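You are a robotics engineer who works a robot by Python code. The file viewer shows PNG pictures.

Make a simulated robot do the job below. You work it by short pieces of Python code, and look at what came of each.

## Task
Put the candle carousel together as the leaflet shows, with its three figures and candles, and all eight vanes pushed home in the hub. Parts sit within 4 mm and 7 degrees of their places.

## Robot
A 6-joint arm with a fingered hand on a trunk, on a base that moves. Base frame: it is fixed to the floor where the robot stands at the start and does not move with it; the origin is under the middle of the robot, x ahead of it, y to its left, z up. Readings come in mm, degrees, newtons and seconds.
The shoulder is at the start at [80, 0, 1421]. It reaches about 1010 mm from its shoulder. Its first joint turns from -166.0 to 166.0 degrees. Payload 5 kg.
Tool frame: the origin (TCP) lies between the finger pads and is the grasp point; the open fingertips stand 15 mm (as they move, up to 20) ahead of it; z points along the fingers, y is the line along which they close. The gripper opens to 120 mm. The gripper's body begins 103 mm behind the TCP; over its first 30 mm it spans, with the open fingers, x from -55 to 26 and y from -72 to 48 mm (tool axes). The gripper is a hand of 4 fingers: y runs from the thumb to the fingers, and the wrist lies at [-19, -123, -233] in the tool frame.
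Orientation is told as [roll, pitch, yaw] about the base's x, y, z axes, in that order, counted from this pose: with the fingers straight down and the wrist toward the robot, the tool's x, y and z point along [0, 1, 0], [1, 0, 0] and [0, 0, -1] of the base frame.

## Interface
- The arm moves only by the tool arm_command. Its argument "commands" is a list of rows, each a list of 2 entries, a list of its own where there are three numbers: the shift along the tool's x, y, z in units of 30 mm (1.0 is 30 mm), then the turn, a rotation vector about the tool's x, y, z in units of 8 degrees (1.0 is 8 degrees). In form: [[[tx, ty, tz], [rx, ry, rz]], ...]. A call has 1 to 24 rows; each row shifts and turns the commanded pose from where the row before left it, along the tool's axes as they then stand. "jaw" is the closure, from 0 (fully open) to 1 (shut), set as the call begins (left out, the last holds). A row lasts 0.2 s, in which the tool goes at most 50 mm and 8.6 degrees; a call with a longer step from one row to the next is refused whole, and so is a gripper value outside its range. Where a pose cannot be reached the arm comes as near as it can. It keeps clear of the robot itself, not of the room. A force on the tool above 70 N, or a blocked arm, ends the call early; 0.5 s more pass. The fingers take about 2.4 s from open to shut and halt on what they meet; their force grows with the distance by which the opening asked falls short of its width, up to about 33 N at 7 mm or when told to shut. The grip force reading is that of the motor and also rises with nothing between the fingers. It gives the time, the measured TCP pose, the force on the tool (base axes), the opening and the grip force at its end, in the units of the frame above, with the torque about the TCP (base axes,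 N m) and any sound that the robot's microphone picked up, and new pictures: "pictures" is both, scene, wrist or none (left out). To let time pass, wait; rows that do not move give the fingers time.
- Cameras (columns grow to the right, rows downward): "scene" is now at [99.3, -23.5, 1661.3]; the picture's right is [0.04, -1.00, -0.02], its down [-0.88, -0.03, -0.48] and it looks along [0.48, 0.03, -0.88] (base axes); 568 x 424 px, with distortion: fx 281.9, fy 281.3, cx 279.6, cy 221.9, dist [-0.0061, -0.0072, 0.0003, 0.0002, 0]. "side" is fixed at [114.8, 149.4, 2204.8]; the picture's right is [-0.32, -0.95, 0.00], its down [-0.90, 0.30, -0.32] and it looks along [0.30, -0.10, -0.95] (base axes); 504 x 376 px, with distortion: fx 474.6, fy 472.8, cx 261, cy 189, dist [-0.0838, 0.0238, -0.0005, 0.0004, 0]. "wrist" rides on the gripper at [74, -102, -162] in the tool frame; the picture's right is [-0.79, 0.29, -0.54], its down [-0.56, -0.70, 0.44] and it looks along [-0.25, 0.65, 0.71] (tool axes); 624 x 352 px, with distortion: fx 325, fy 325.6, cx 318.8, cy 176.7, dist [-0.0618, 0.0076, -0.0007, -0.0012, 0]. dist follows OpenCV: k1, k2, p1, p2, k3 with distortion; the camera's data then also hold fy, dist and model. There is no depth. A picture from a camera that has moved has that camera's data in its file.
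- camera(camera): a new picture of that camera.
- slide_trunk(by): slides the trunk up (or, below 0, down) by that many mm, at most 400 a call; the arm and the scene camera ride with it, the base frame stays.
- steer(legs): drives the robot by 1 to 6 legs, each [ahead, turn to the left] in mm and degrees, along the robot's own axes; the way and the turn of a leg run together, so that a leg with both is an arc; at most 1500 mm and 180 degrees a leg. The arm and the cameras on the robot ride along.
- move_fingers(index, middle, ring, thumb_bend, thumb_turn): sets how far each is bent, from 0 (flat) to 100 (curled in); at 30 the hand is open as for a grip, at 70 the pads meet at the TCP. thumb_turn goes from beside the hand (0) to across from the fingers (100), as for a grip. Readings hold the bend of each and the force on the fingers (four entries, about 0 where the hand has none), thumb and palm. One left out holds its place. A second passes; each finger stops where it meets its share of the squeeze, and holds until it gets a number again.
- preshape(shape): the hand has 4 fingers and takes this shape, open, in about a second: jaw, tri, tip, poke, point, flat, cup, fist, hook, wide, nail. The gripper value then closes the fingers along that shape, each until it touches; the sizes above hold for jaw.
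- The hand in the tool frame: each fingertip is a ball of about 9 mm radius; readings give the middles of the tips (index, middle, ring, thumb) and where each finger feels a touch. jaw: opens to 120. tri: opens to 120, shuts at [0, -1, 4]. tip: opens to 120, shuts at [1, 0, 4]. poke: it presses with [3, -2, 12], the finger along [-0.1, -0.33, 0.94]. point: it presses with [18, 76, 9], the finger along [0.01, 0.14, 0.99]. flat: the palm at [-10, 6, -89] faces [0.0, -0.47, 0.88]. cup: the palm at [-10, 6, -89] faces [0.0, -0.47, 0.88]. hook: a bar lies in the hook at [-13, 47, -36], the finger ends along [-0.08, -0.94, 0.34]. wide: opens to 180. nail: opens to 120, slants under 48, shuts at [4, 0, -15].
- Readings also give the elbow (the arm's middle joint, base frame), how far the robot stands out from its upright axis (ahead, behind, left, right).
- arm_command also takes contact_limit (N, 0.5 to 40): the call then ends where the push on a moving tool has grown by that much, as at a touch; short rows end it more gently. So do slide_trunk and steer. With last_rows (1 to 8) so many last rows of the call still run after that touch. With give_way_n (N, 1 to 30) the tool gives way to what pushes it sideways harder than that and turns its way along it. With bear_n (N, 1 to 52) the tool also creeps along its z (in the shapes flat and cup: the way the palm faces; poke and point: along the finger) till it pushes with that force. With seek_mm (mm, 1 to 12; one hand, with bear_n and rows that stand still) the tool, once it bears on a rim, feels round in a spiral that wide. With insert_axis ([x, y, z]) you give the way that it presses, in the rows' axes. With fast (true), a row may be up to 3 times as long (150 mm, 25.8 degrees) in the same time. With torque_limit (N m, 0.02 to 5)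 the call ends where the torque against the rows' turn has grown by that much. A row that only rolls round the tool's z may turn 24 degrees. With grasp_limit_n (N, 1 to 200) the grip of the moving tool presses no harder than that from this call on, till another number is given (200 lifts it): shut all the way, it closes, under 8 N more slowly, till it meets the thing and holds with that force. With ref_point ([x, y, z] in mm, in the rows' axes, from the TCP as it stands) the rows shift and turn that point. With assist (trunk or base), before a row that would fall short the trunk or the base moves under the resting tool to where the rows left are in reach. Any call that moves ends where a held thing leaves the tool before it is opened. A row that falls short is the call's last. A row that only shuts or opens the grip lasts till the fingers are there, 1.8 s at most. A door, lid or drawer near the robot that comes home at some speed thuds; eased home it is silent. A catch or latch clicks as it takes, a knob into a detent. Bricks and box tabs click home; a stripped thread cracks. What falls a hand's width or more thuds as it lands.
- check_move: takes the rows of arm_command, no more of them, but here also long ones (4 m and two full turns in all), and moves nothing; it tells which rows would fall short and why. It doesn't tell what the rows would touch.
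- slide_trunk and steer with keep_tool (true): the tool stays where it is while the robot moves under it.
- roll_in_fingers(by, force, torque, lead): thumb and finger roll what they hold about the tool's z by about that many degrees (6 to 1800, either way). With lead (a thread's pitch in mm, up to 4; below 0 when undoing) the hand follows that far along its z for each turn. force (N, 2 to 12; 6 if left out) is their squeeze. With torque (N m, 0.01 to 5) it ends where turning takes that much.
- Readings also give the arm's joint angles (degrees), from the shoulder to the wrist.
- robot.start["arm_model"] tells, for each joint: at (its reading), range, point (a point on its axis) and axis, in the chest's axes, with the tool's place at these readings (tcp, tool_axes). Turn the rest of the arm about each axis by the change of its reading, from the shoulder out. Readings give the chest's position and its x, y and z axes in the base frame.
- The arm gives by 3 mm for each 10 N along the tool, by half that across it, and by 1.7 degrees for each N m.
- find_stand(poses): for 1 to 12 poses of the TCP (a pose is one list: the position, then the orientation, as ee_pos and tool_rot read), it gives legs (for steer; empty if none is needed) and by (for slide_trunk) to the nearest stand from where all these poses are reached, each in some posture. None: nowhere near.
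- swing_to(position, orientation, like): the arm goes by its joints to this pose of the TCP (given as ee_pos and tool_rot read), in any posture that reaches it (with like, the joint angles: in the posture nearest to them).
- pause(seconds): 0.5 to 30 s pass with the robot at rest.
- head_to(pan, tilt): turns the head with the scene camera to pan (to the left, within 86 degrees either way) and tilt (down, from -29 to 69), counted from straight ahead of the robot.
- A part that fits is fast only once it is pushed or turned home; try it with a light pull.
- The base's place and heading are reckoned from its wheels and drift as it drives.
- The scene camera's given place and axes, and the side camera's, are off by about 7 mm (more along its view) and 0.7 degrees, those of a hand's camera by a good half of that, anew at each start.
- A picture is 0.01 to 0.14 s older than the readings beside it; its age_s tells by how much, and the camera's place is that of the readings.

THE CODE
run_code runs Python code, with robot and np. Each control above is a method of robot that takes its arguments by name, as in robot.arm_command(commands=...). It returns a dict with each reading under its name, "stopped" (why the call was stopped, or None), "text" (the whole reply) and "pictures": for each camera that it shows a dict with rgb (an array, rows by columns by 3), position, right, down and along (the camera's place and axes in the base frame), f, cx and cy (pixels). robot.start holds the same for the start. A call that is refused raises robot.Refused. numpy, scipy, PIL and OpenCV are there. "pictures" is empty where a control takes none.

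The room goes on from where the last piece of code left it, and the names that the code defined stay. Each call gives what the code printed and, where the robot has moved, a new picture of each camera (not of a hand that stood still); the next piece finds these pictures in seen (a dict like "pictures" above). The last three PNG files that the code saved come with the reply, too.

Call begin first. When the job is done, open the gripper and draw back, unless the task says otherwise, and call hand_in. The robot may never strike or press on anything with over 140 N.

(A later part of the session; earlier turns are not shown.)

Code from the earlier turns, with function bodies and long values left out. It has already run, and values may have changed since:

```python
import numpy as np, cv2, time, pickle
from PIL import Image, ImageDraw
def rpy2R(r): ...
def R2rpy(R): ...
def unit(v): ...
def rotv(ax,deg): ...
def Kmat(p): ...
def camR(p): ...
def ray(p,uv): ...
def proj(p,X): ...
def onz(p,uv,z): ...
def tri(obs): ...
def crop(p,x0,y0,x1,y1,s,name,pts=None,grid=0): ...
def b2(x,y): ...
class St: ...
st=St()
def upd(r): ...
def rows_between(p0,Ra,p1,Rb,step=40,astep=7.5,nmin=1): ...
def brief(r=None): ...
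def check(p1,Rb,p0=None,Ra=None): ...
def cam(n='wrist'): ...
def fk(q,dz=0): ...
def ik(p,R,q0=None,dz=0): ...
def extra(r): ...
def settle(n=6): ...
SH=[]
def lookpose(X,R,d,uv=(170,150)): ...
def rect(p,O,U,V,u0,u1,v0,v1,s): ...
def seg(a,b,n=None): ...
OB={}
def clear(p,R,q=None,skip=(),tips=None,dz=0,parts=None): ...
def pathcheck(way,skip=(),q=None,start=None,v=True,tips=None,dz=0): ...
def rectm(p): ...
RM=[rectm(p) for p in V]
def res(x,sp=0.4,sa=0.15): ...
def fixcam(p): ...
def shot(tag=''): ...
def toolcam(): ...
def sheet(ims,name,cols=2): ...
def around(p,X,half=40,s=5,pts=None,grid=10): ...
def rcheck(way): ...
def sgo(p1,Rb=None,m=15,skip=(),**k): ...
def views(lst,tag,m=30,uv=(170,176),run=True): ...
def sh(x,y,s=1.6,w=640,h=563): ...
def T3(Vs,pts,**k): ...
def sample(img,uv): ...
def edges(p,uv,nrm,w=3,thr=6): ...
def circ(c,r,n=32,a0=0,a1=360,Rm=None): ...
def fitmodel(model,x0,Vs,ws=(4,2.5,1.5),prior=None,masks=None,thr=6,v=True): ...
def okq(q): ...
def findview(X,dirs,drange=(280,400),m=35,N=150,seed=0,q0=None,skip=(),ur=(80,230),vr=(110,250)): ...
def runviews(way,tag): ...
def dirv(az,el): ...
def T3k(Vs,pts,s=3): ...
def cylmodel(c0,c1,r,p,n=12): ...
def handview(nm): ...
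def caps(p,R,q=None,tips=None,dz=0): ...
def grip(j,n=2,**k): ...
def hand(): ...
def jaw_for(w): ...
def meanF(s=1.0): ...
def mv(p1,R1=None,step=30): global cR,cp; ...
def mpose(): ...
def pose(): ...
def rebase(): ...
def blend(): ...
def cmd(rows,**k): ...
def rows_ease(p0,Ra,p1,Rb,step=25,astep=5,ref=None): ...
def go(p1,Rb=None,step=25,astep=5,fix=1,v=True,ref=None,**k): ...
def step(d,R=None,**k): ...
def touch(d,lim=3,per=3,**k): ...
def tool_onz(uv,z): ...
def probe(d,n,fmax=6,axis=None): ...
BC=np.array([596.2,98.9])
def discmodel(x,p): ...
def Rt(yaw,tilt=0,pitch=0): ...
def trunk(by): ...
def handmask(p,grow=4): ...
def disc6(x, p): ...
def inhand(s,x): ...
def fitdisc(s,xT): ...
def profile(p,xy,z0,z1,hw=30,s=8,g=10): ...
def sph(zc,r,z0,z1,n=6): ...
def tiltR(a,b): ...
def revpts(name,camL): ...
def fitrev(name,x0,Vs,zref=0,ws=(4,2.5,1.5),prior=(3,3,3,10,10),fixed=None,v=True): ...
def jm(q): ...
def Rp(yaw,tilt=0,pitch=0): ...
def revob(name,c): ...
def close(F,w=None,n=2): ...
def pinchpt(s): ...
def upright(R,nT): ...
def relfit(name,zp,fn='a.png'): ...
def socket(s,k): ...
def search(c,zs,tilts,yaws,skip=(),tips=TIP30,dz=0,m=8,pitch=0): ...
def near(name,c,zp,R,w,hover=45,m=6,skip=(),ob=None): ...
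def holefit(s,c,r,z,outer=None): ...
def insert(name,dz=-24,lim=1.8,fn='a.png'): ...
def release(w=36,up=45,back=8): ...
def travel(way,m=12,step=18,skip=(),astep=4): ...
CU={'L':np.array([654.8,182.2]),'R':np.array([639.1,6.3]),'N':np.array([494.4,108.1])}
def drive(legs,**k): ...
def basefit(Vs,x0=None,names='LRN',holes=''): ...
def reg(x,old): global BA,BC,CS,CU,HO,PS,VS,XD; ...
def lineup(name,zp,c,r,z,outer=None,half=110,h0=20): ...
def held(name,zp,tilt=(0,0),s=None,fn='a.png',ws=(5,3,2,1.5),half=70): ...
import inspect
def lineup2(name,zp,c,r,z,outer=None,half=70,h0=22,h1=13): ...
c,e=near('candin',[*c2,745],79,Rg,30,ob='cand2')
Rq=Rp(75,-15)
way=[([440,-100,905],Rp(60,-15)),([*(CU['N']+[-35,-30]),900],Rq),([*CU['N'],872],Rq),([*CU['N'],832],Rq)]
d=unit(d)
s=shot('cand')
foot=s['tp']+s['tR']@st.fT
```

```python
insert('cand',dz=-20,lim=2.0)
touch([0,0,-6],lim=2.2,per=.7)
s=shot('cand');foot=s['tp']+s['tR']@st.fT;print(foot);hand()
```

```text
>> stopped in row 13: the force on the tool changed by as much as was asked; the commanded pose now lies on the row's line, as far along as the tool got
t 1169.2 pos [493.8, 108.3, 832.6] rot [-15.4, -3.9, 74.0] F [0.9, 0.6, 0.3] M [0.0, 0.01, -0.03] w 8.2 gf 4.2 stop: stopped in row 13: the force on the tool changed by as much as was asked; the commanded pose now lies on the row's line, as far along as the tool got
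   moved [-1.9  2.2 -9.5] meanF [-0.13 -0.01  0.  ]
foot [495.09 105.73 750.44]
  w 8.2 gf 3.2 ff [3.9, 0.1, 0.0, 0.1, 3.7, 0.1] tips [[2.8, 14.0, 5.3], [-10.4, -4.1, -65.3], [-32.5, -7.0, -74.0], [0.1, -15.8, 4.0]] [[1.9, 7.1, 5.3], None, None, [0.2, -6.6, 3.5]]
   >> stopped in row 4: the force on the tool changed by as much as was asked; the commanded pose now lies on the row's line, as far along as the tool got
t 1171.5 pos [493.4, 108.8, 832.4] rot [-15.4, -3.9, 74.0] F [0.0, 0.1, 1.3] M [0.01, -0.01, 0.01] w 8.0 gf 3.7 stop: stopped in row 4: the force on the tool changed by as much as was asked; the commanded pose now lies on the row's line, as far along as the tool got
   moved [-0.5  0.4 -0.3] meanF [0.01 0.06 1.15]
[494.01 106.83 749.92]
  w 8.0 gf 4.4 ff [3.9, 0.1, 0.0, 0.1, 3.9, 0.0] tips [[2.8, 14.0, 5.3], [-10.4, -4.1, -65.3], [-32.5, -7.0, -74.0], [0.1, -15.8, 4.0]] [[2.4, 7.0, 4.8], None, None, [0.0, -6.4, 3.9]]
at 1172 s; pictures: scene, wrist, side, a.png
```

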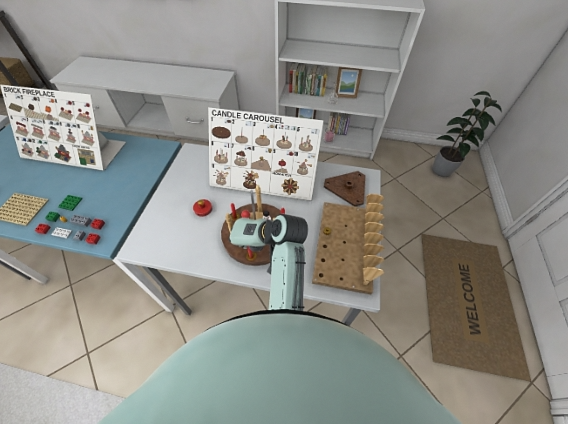

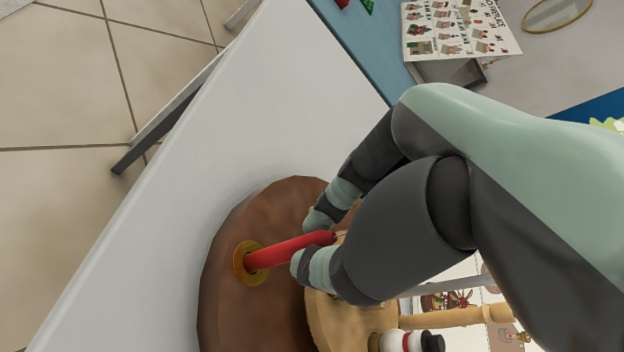

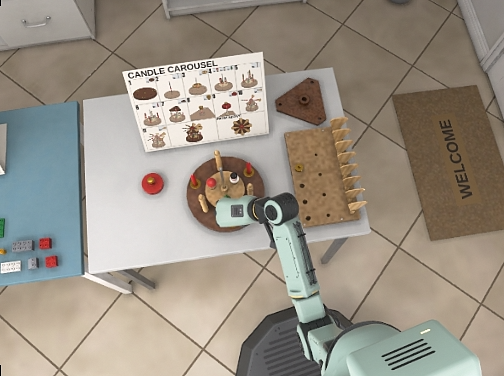

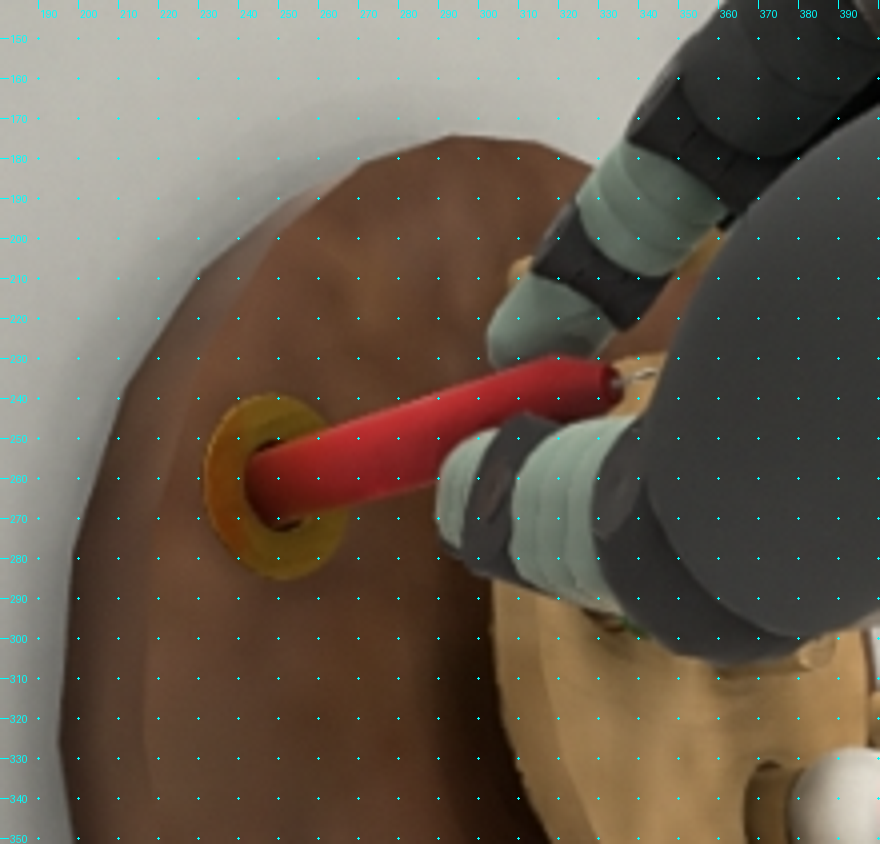

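```python
release(30)
OB['candN']=revob('cand',[*CU['N'],749])
sN=shot('c')
p,R=pose();travel([([470,60,960],Rp(60,-15))])
sN2=shot('c')
x,mm=fitrev('candin',[*CU['N'],749,0,0],[sN,sN2],prior=(1,1,3,5,5));print(x)
sheet([around(q,[*CU['N'],800],60,7,pts=mm(q)) for q in (sN,sN2)],'b.png')
import os
print([f for f in os.listdir('.')][:80])
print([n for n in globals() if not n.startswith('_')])
```

```text
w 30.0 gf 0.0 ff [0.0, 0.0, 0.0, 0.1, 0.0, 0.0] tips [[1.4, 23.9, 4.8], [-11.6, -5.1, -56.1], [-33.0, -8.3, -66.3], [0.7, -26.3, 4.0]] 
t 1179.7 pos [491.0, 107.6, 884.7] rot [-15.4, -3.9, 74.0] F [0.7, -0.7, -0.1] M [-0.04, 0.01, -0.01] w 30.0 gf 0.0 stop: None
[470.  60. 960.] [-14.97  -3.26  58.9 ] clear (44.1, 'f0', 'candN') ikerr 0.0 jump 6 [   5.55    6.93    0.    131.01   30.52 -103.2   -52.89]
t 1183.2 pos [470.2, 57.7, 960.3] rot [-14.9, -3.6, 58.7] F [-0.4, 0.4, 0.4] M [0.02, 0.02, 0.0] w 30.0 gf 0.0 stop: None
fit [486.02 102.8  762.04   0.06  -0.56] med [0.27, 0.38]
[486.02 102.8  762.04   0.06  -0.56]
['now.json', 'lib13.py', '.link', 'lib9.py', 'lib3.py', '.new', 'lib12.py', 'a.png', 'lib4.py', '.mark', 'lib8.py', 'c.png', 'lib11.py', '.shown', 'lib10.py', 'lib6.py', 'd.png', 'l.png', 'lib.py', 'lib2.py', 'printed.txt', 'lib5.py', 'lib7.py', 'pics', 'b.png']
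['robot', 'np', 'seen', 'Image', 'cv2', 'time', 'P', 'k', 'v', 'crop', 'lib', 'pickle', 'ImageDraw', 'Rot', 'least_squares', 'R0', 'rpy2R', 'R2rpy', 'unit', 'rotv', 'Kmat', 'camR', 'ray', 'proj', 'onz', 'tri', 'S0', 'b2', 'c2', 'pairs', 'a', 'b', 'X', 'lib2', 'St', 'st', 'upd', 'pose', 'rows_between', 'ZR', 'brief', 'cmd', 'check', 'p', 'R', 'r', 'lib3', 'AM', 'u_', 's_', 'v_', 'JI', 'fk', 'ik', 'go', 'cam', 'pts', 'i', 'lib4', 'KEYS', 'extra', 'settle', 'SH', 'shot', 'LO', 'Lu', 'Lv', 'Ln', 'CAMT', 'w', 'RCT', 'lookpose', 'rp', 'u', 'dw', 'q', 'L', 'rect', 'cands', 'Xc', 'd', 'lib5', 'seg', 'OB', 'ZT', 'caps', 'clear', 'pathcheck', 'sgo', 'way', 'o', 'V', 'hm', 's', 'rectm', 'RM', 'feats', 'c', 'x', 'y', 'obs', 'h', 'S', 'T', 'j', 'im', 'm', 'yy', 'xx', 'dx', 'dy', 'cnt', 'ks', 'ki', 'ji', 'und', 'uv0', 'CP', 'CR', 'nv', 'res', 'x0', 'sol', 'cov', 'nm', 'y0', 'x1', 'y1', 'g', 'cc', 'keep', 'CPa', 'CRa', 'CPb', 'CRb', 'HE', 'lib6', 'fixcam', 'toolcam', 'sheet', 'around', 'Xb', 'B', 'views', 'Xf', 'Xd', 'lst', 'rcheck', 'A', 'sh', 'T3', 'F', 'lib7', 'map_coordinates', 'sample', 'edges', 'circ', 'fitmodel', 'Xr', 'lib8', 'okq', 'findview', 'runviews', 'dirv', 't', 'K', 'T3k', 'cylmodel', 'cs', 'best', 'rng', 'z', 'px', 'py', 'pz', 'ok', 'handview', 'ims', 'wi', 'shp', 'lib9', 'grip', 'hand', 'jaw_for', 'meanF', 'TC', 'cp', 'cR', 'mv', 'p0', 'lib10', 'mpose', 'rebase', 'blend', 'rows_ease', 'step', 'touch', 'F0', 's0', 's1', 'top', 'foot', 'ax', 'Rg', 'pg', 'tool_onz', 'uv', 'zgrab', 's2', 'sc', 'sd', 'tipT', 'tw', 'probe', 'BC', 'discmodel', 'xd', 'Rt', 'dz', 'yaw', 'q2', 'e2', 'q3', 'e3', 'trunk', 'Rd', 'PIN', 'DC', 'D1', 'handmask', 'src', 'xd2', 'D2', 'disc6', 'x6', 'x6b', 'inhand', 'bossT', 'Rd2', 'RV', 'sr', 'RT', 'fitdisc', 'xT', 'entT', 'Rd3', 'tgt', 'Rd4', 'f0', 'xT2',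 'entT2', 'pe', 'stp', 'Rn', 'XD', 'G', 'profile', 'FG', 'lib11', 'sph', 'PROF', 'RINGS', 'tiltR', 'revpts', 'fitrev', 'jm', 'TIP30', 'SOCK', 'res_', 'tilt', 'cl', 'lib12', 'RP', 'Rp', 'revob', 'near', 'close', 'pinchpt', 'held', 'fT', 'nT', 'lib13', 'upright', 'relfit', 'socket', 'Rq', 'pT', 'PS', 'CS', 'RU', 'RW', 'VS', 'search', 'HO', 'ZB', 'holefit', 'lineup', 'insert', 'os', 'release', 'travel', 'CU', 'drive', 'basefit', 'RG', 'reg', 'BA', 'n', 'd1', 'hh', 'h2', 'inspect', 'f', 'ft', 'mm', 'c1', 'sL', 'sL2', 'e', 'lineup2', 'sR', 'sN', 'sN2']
at 1183 s; pictures: scene, wrist, side, b.png
```

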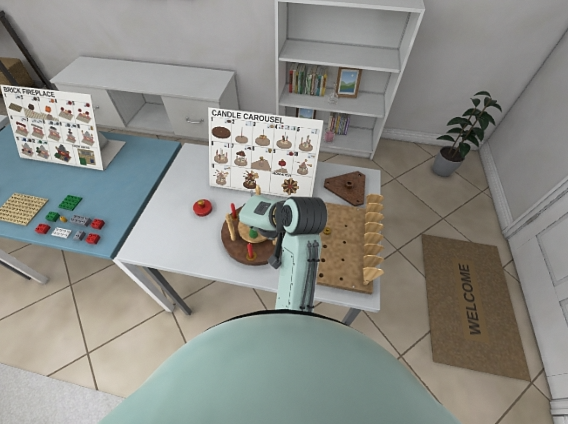

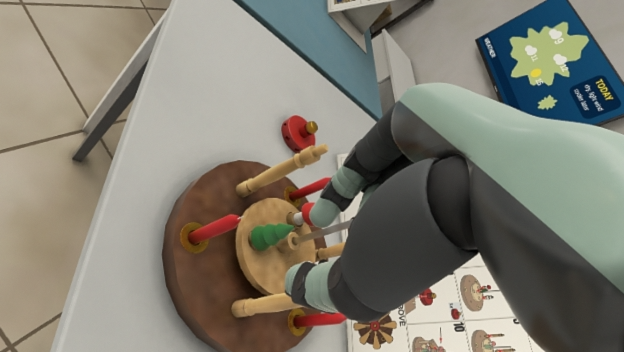

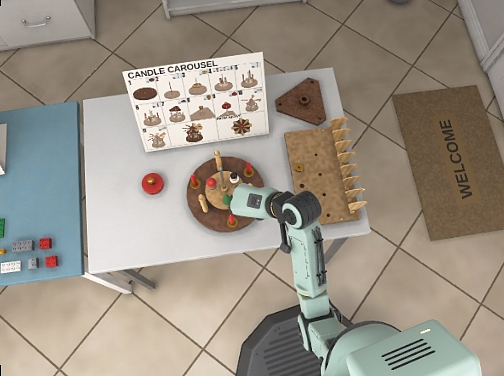

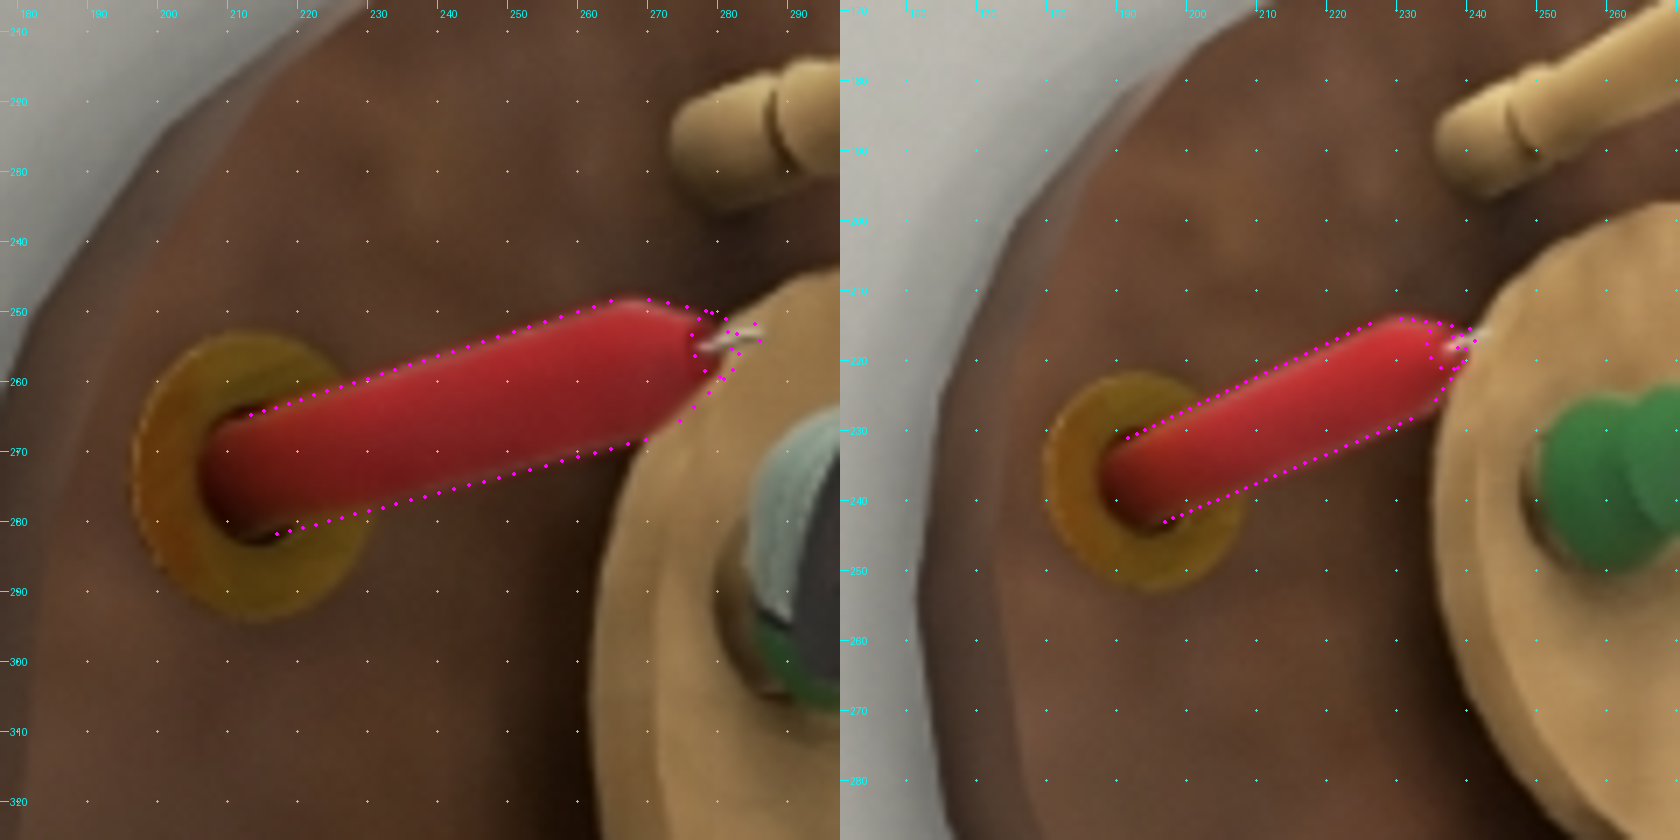

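```python
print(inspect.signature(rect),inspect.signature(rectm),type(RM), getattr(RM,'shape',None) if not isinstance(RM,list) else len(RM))
ims=[Image.fromarray(SH[i]['rgb']) for i in range(16)]
sheet(ims[:16],'a.png',4)
```

```text
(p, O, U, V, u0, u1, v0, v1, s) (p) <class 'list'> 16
at 1183 s; pictures: none, as the robot has not moved
```

```python
print(type(RM[0]), [type(a) for a in RM[0]] if isinstance(RM[0],tuple) else None)
a=RM[0]
print([getattr(b,'shape',getattr(b,'size',None)) for b in a] if isinstance(a,tuple) else getattr(a,'shape',None))
ims=[Image.fromarray(SH[i]['rgb']) for i in range(16)]
S=Image.new('RGB',(624*3,352*6))
for k,i in enumerate(ims): S.paste(i,((k%3)*624,(k//3)*352))
S.save('leafs.png')
```

```text
<class 'tuple'> [<class 'numpy.ndarray'>, <class 'numpy.ndarray'>]
[(610, 860), (610, 860)]
at 1183 s; pictures: none, as the robot has not moved
```

View /workdir/runs/start0/leafs.png

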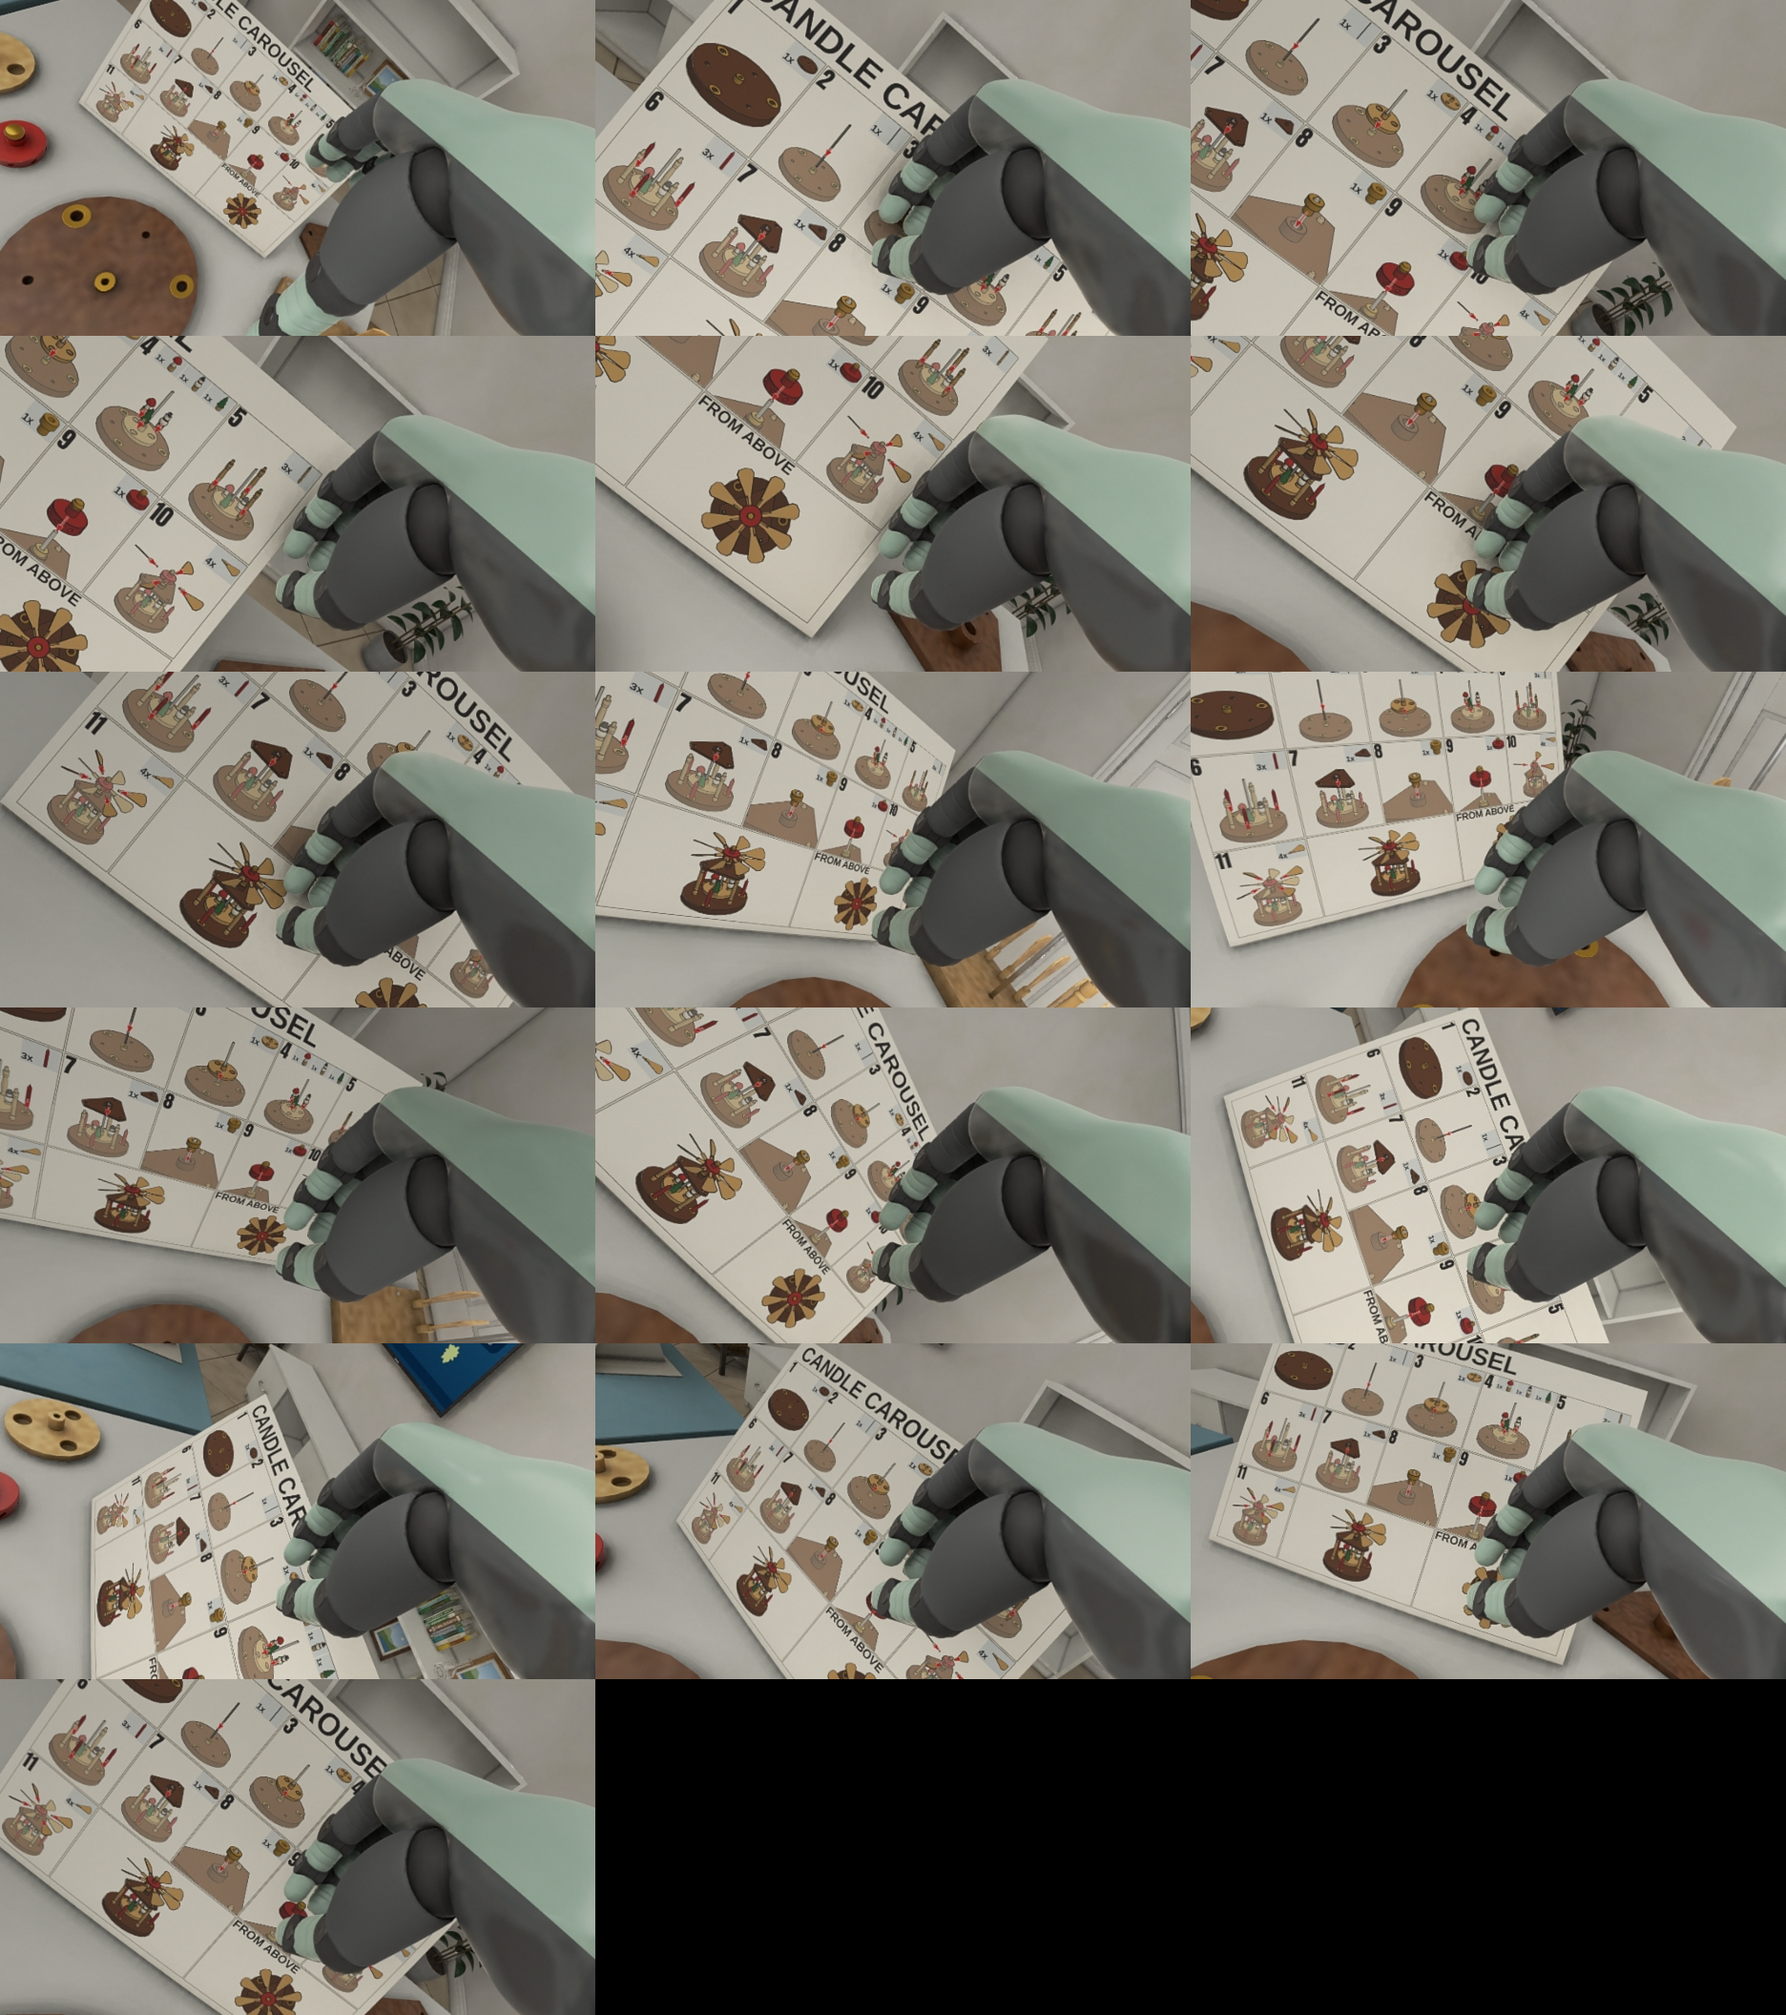

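```python
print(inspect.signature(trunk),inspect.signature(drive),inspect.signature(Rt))
RC=np.array([835,-262,752.])
OB['roof']=np.vstack([circ(RC,r,24)[0] for r in (30,60,100)]+[circ(RC+[0,0,22],16,12)[0]])
for k in ('posts','vanes'): print(k in OB)
q0=np.array(st.r['joint angles'])
for dz in (0,-80,-150):
    for yaw in (-60,-30,0,30):
        for tilt in (-15,0,35):
            R=Rp(yaw,tilt);p=RC+[0,0,14]
            q,e=ik(p,R,np.array([-20,40,0,60,0,-60,0.]),dz)
            print(dz,yaw,tilt,'e %.1f'%e,np.round(q),'jm %.0f'%jm(q),clear(p,R,q,skip=('roof','table'),dz=dz))
```

```text
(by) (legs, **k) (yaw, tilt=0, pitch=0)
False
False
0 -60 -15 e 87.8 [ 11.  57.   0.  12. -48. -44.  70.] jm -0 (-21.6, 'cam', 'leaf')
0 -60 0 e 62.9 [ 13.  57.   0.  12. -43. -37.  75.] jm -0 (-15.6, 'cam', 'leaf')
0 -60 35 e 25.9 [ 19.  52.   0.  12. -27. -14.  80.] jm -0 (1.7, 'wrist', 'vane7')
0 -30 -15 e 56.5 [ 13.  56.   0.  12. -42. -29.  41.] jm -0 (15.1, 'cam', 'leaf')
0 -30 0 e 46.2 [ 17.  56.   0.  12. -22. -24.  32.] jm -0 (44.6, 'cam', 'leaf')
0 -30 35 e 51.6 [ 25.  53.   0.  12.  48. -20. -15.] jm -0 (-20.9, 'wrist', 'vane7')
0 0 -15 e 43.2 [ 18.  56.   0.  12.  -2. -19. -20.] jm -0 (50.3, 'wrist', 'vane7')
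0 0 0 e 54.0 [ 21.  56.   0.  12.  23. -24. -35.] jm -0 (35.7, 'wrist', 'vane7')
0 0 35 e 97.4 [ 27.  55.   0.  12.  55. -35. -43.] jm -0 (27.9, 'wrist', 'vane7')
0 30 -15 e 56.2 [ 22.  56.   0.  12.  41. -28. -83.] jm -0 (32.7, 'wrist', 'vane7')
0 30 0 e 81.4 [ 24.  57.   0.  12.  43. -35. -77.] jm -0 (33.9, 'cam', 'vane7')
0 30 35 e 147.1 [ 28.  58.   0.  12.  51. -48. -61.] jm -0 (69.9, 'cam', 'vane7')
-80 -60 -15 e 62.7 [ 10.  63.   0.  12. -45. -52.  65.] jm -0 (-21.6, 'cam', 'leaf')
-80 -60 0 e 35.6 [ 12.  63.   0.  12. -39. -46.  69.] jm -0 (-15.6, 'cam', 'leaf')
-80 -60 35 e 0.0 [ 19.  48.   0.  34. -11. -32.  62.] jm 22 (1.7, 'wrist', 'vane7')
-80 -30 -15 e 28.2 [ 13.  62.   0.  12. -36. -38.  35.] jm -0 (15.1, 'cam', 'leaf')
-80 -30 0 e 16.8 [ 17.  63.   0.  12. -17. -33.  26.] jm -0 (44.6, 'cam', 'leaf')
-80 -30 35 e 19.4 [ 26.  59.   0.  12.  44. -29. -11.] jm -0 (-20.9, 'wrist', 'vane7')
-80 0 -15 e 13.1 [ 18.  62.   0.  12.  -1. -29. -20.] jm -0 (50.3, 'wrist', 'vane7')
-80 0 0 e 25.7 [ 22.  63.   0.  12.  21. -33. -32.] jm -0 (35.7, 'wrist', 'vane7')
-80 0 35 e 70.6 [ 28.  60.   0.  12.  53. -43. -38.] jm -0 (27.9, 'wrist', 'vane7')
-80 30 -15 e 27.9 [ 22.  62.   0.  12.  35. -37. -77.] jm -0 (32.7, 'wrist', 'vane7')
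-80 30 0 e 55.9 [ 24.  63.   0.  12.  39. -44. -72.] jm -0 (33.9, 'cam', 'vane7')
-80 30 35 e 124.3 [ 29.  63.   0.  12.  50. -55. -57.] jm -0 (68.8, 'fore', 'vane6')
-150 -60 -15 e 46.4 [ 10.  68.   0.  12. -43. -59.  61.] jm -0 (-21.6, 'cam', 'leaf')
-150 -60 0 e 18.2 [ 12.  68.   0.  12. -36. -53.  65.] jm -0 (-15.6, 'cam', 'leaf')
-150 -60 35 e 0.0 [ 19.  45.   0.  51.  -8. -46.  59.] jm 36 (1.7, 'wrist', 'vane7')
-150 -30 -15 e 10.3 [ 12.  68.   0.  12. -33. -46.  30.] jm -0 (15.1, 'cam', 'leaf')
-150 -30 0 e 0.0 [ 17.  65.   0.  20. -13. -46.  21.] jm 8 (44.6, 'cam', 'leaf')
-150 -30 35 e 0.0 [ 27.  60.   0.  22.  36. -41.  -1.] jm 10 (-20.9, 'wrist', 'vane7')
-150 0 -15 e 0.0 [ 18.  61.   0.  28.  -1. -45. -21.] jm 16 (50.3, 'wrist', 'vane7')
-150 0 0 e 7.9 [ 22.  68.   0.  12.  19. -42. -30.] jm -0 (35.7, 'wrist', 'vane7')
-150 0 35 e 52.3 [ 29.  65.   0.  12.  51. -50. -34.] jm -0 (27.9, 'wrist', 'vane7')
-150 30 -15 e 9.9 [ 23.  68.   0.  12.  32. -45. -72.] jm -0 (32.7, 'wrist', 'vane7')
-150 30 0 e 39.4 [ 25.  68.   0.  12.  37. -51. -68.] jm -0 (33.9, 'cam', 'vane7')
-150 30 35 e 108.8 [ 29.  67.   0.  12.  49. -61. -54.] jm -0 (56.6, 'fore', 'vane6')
at 1183 s; pictures: none, as the robot has not moved
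```

```python
print(st.r['text'] if 'text' in st.r else st.r.keys())
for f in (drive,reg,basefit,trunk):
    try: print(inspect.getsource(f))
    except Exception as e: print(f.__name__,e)
sd=seen['side'];sc=seen['scene']
for uv in ((86,272),(200,258),(352,237),(335,69)): print(onz(sd,uv,740))
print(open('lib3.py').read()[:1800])
```

```text
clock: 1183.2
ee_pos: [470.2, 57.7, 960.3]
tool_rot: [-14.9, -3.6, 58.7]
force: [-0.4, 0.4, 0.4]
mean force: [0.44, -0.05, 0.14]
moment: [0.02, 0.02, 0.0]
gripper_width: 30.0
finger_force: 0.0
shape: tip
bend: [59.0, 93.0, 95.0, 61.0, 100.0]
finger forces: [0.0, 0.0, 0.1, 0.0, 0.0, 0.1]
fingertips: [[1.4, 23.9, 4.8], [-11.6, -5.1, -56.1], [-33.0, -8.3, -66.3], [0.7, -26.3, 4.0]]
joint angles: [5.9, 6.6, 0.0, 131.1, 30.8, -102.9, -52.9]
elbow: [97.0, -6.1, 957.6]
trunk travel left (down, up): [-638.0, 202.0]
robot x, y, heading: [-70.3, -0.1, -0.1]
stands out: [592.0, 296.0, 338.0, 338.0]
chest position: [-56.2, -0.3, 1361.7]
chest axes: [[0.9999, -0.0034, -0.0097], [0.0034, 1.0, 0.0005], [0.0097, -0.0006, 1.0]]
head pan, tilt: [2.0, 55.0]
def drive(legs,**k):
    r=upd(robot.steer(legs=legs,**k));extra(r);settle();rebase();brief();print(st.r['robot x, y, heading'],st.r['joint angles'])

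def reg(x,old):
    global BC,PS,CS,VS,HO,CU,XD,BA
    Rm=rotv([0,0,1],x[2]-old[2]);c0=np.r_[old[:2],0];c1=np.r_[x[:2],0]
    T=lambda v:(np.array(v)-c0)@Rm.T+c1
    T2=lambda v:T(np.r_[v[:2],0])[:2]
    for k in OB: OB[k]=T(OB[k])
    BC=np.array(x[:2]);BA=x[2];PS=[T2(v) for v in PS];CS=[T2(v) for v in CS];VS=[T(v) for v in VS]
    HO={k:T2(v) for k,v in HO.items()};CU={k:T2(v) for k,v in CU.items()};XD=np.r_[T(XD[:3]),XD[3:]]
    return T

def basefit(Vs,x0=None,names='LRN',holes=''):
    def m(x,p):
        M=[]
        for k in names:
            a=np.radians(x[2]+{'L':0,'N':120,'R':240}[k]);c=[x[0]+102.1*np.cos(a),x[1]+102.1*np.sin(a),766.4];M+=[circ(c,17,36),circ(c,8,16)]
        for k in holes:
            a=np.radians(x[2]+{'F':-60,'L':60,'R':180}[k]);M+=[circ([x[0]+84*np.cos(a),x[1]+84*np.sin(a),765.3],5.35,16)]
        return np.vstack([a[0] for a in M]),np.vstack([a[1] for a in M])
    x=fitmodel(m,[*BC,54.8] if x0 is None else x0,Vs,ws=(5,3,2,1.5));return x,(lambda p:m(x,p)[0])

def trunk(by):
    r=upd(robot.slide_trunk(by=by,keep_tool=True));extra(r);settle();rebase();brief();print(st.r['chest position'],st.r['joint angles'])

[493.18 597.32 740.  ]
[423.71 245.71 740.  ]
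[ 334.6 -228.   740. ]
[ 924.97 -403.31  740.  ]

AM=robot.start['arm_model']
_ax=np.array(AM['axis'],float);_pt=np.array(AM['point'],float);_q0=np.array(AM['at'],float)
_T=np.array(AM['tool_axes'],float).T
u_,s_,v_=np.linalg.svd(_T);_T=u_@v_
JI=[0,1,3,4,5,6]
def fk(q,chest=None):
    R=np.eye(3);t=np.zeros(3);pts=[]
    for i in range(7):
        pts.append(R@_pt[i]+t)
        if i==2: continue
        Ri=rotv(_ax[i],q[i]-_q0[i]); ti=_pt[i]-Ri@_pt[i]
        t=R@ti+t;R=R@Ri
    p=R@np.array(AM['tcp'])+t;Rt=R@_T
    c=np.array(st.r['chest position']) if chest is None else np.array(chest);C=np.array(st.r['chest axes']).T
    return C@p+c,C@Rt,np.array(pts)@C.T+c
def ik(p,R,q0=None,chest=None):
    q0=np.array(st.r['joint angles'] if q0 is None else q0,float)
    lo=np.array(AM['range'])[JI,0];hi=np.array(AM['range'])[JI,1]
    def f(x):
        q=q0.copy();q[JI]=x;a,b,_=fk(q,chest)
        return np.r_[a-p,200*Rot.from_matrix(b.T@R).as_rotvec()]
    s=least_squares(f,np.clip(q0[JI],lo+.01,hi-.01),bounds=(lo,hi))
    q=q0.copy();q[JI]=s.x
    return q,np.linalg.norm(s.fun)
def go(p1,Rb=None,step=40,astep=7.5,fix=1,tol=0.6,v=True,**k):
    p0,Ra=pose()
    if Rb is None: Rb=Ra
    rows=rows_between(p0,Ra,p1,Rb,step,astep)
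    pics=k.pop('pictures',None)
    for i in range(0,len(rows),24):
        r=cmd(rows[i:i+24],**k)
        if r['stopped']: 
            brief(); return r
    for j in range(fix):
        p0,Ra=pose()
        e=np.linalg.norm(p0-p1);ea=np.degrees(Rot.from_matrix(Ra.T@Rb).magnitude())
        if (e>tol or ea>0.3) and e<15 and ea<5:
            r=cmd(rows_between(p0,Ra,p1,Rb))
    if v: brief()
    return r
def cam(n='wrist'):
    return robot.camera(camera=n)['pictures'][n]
at 1183 s; pictures: none, as the robot has not moved
```

```python
def ikx(p,R,q0,dx,dz):
    return ik(np.array(p)-[dx,0,0],R,q0,dz)
def clearx(p,R,q,dx,dz,skip=(),tips=None,extra=None):
    best=(1e9,'','')
    for nm,a,b,r in caps(np.array(p)-[dx,0,0],R,q,tips,dz):
        a=a+[dx,0,0];b=b+[dx,0,0];d=b-a
        for k,X in list(OB.items())+list((extra or {}).items()):
            if k in skip: continue
            t=np.clip((X-a)@d/(d@d),0,1);m=np.min(np.linalg.norm(X-a-t[:,None]*d,axis=1))-r
            if m<best[0]:best=(round(float(m),1),nm,k)
    return best
for dx,dz in ((130,-60),(130,-140),(200,-60)):
  print('stand',dx,dz)
  for tilt in (-35,-15,35):
    for yaw in (-90,-60,-30,0,30,60,90):
        R=Rp(yaw,tilt);p=RC+[0,0,14]
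        q,e=ikx(p,R,np.array([-20,40,0,60,0,-60,0.]),dx,dz)
        a='pick e %.0f jm %.0f %s'%(e,jm(q),clearx(p,R,q,dx,dz,skip=('roof',)))
        o=[]
        for z in (1020,918):
            p=np.r_[BC,z];q,e=ikx(p,R,np.array([0,20,0,100,0,-70,0.]),dx,dz)
            o.append('e %.0f jm %.0f %s'%(e,jm(q),clearx(p,R,q,dx,dz,skip=('rod',))))
        print(tilt,yaw,a,'|',o[0],'|',o[1])
```

```text
stand 130 -60
-35 -90 pick e 76 jm -0 (16.0, 'fore', 'leaf') | e 179 jm -2 (100.6, 'fore', 'postL') | e 164 jm -2 (45.7, 'th', 'postL')
-35 -60 pick e 28 jm -0 (-44.0, 'wrist', 'leaf') | e 104 jm -2 (107.2, 'th', 'postL') | e 88 jm -2 (37.7, 'th', 'postL')
-35 -30 pick e 0 jm 36 (-17.9, 'cam', 'leaf') | e 40 jm -2 (110.7, 'th', 'postL') | e 17 jm -2 (31.5, 'f0', 'postF')
-35 0 pick e 0 jm 36 (44.1, 'palm', 'leaf') | e 0 jm -2 (109.4, 'f0', 'postF') | e 0 jm 9 (37.2, 'f0', 'postF')
-35 30 pick e 0 jm 34 (25.2, 'wrist', 'vane7') | e 0 jm -0 (108.0, 'th', 'postR') | e 0 jm 7 (45.8, 'th', 'postR')
-35 60 pick e 0 jm 43 (-21.1, 'cam', 'vane6') | e 3 jm -3 (106.9, 'th', 'postR') | e 0 jm 4 (37.8, 'th', 'postR')
-35 90 pick e 11 jm -0 (4.5, 'cam', 'vane7') | e 0 jm -1 (110.6, 'th', 'postR') | e 0 jm 12 (31.7, 'f0', 'postL')
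-15 -90 pick e 30 jm -0 (-33.0, 'wrist', 'leaf') | e 148 jm -2 (108.3, 'th', 'postL') | e 125 jm -2 (46.6, 'th', 'postL')
-15 -60 pick e 0 jm 26 (-21.6, 'cam', 'leaf') | e 87 jm -2 (106.8, 'th', 'postL') | e 61 jm -2 (39.4, 'th', 'postL')
-15 -30 pick e 0 jm 43 (15.1, 'cam', 'leaf') | e 41 jm -2 (109.7, 'th', 'postL') | e 7 jm -2 (37.3, 'f0', 'postF')
-15 0 pick e 0 jm 40 (50.3, 'wrist', 'vane7') | e 18 jm -2 (109.2, 'f0', 'postF') | e 0 jm 8 (36.9, 'f0', 'postF')
-15 30 pick e 0 jm 45 (32.7, 'wrist', 'vane7') | e 13 jm -2 (108.3, 'th', 'postR') | e 0 jm 7 (46.8, 'th', 'postR')
-15 60 pick e 0 jm 15 (-6.5, 'cam', 'vane7') | e 18 jm -2 (106.6, 'th', 'postR') | e 0 jm 9 (39.1, 'th', 'postR')
-15 90 pick e 38 jm -0 (27.0, 'cam', 'vane7') | e 39 jm -2 (109.6, 'th', 'postR') | e 3 jm -2 (37.4, 'f0', 'postL')
35 -90 pick e 0 jm 34 (33.6, 'cam', 'leaf') | e 33 jm -2 (111.3, 'th', 'postL') | e 7 jm -2 (30.1, 'f2', 'postR')
35 -60 pick e 0 jm 31 (1.7, 'wrist', 'vane7') | e 0 jm -0 (108.4, 'th', 'postL') | e 0 jm 5 (15.7, 'f2', 'postR')
35 -30 pick e 0 jm 40 (-20.9, 'wrist', 'vane7') | e 14 jm -3 (110.0, 'th', 'postL') | e 0 jm 1 (25.7, 'f2', 'postR')
35 0 pick e 10 jm -0 (27.9, 'wrist', 'vane7') | e 0 jm 3 (110.3, 'f0', 'postF') | e 0 jm 8 (34.9, 'f0', 'postF')
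35 30 pick e 65 jm -0 (68.3, 'fore', 'vane7') | e 2 jm -2 (111.3, 'th', 'postR') | e 0 jm 7 (30.2, 'f2', 'postF')
35 60 pick e 111 jm -0 (104.2, 'fore', 'vane7') | e 46 jm -2 (99.7, 'fore', 'postR') | e 21 jm -2 (15.9, 'f2', 'postF')
35 90 pick e 141 jm -0 (94.5, 'f0', 'leaf') | e 110 jm -2 (78.0, 'fore', 'postR') | e 89 jm -2 (25.9, 'f2', 'postF')
stand 130 -140
-35 -90 pick e 59 jm -0 (-11.6, 'fore', 'leaf') | e 176 jm -2 (66.7, 'fore', 'postL') | e 178 jm -2 (45.7, 'th', 'postL')
-35 -60 pick e 9 jm -0 (-44.0, 'wrist', 'leaf') | e 106 jm -2 (84.2, 'fore', 'postL') | e 102 jm -2 (37.7, 'th', 'postL')
-35 -30 pick e 0 jm 40 (-17.9, 'cam', 'leaf') | e 50 jm -2 (96.6, 'upper', 'candN') | e 36 jm -2 (31.5, 'f0', 'postF')
-35 0 pick e 0 jm 38 (44.1, 'palm', 'leaf') | e 21 jm -2 (98.6, 'upper', 'candN') | e 0 jm 1 (37.2, 'f0', 'postF')
-35 30 pick e 0 jm 36 (25.2, 'wrist', 'vane7') | e 20 jm -3 (99.1, 'fore', 'candN') | e 0 jm 1 (45.8, 'th', 'postR')
-35 60 pick e 0 jm 38 (-21.1, 'cam', 'vane6') | e 32 jm -3 (93.2, 'fore', 'postR') | e 0 jm -2 (37.8, 'th', 'postR')
-35 90 pick e 0 jm 23 (4.5, 'cam', 'vane7') | e 23 jm -2 (98.6, 'fore', 'postR') | e 0 jm 2 (31.7, 'f0', 'postL')
-15 -90 pick e 12 jm -0 (-33.0, 'wrist', 'leaf') | e 152 jm -2 (91.3, 'fore', 'candN') | e 145 jm -2 (46.6, 'th', 'postL')
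-15 -60 pick e 0 jm 30 (-21.6, 'cam', 'leaf') | e 97 jm -2 (97.0, 'upper', 'candN') | e 82 jm -2 (39.4, 'th', 'postL')
-15 -30 pick e 0 jm 40 (15.1, 'cam', 'leaf') | e 62 jm -2 (98.5, 'upper', 'candN') | e 35 jm -2 (37.3, 'f0', 'postF')
-15 0 pick e 0 jm 42 (50.3, 'wrist', 'vane7') | e 50 jm -2 (96.0, 'fore', 'candN') | e 9 jm -2 (36.9, 'f0', 'postF')
-15 30 pick e 0 jm 39 (19.4, 'fore', 'vane2') | e 53 jm -3 (93.0, 'fore', 'candN') | e 2 jm -2 (46.8, 'th', 'postR')
-15 60 pick e 0 jm 29 (-6.5, 'cam', 'vane7') | e 50 jm -2 (90.9, 'fore', 'postR') | e 8 jm -2 (39.1, 'th', 'postR')
-15 90 pick e 21 jm -0 (27.0, 'cam', 'vane7') | e 60 jm -2 (86.4, 'fore', 'postR') | e 32 jm -2 (37.4, 'f0', 'postL')
35 -90 pick e 0 jm 35 (33.6, 'cam', 'leaf') | e 48 jm -2 (111.3, 'th', 'postL') | e 28 jm -2 (30.1, 'f2', 'postR')
35 -60 pick e 0 jm 33 (1.7, 'wrist', 'vane7') | e 25 jm -3 (108.4, 'th', 'postL') | e 0 jm 1 (15.7, 'f2', 'postR')
35 -30 pick e 0 jm 40 (-20.9, 'wrist', 'vane7') | e 41 jm -3 (103.9, 'fore', 'postR') | e 6 jm -3 (25.7, 'f2', 'postR')
35 0 pick e 0 jm 25 (16.0, 'fore', 'vane3') | e 16 jm -2 (110.2, 'fore', 'postR') | e 0 jm 4 (34.9, 'f0', 'postF')
35 30 pick e 46 jm -0 (59.7, 'fore', 'vane7') | e 23 jm -2 (96.6, 'fore', 'postR') | e 0 jm -1 (30.2, 'f2', 'postF')
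35 60 pick e 95 jm -0 (89.7, 'fore', 'vane7') | e 58 jm -2 (78.7, 'fore', 'postR') | e 42 jm -2 (15.9, 'f2', 'postF')
35 90 pick e 127 jm -0 (94.5, 'f0', 'leaf') | e 116 jm -2 (57.6, 'fore', 'postR') | e 107 jm -2 (25.9, 'f2', 'postF')
stand 200 -60
-35 -90 pick e 38 jm -0 (-39.2, 'fore', 'leaf') | e 194 jm -2 (77.8, 'fore', 'postL') | e 183 jm -2 (45.7, 'th', 'postL')
-35 -60 pick e 0 jm 24 (-44.0, 'wrist', 'leaf') | e 121 jm -2 (96.9, 'fore', 'candN') | e 109 jm -2 (37.7, 'th', 'postL')
-35 -30 pick e 0 jm 35 (-17.9, 'cam', 'leaf') | e 58 jm -2 (110.7, 'th', 'postL') | e 38 jm -2 (31.5, 'f0', 'postF')
-35 0 pick e 0 jm 26 (44.1, 'palm', 'leaf') | e 14 jm -2 (109.4, 'f0', 'postF') | e 0 jm 4 (37.2, 'f0', 'postF')
-35 30 pick e 0 jm 25 (25.2, 'wrist', 'vane7') | e 28 jm -3 (108.0, 'th', 'postR') | e 0 jm -1 (45.8, 'th', 'postR')
-35 60 pick e 0 jm 33 (-21.1, 'cam', 'vane6') | e 57 jm -3 (95.1, 'fore', 'postR') | e 14 jm -4 (37.8, 'th', 'postR')
-35 90 pick e 0 jm 22 (4.5, 'cam', 'vane7') | e 17 jm -3 (110.6, 'th', 'postR') | e 0 jm 1 (31.7, 'f0', 'postL')
-15 -90 pick e 0 jm 22 (-33.0, 'wrist', 'leaf') | e 165 jm -2 (99.4, 'fore', 'candN') | e 141 jm -2 (46.6, 'th', 'postL')
-15 -60 pick e 0 jm 32 (-21.6, 'cam', 'leaf') | e 104 jm -2 (106.8, 'th', 'postL') | e 79 jm -2 (39.4, 'th', 'postL')
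-15 -30 pick e 0 jm 32 (15.1, 'cam', 'leaf') | e 57 jm -2 (109.7, 'th', 'postL') | e 22 jm -2 (37.3, 'f0', 'postF')
-15 0 pick e 0 jm 30 (50.3, 'wrist', 'vane7') | e 34 jm -3 (109.2, 'f0', 'postF') | e 0 jm 1 (36.9, 'f0', 'postF')
-15 30 pick e 0 jm 35 (32.7, 'wrist', 'vane7') | e 49 jm -3 (107.3, 'fore', 'postR') | e 2 jm -3 (46.8, 'th', 'postR')
-15 60 pick e 0 jm 29 (-6.5, 'cam', 'vane7') | e 36 jm -3 (103.6, 'fore', 'postR') | e 0 jm -0 (39.1, 'th', 'postR')
-15 90 pick e 4 jm -0 (27.0, 'cam', 'vane7') | e 49 jm -2 (106.1, 'fore', 'postR') | e 12 jm -2 (37.4, 'f0', 'postL')
35 -90 pick e 0 jm 24 (33.6, 'cam', 'leaf') | e 50 jm -2 (111.3, 'th', 'postL') | e 25 jm -2 (30.1, 'f2', 'postR')
35 -60 pick e 0 jm 22 (1.7, 'wrist', 'vane7') | e 29 jm -3 (108.4, 'th', 'postL') | e 0 jm -3 (15.7, 'f2', 'postR')
35 -30 pick e 0 jm 30 (-20.9, 'wrist', 'vane7') | e 69 jm -3 (103.7, 'fore', 'postR') | e 14 jm -10 (25.7, 'f2', 'postR')
35 0 pick e 0 jm 34 (25.5, 'fore', 'vane6') | e 21 jm -3 (110.3, 'f0', 'postF') | e 0 jm -1 (34.9, 'f0', 'postF')
35 30 pick e 34 jm -0 (69.9, 'cam', 'vane7') | e 14 jm -2 (108.8, 'fore', 'postR') | e 0 jm 4 (30.2, 'f2', 'postF')
35 60 pick e 78 jm -0 (107.0, 'fore', 'vane7') | e 58 jm -2 (83.6, 'fore', 'postR') | e 34 jm -2 (15.9, 'f2', 'postF')
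35 90 pick e 106 jm -0 (94.5, 'f0', 'leaf') | e 119 jm -2 (58.8, 'fore', 'postR') | e 101 jm -2 (25.9, 'f2', 'postF')
at 1183 s; pictures: none, as the robot has not moved
```

```python
way=[([470,-60,970],Rp(45,-15)),([540,-130,980],Rp(25,-15))]
travel(way)
print(clearx(pose()[0]+[130,0,0],pose()[1],np.array(st.r['joint angles']),130,0))
sB0=shot('base')
drive([[130,0]])
sB1=shot('base')
sheet([Image.fromarray(sB0['rgb']),Image.fromarray(sB1['rgb'])],'a.png')
```

```text
[470. -60. 970.] [-14.97  -3.26  43.9 ] clear (68.8, 'f0', 'postR') ikerr 0.0 jump 4 [  20.87    8.02    0.    131.75   31.08 -104.86  -52.01]
[ 540. -130.  980.] [-14.97  -3.26  23.9 ] clear (103.3, 'f0', 'postR') ikerr 0.0 jump 4 [ 21.06  15.97   0.   122.34  18.48 -98.09 -40.48]
t 1195.1 pos [539.2, -131.9, 980.5] rot [-14.7, -3.2, 23.8] F [-0.2, 0.8, -1.1] M [-0.03, 0.0, 0.01] w 30.0 gf 0.0 stop: None
(153.2, 'fore', 'vane0')
t 1200.7 pos [670.6, -132.4, 979.1] rot [-14.7, -3.2, 23.7] F [-0.3, 0.5, -0.1] M [0.01, 0.01, -0.01] w 30.0 gf 0.0 stop: None
[61.4, -2.5, -0.5] [21.0, 15.9, 0.0, 122.2, 18.5, -98.1, -40.3]
at 1201 s; pictures: scene, wrist, side, a.png
```

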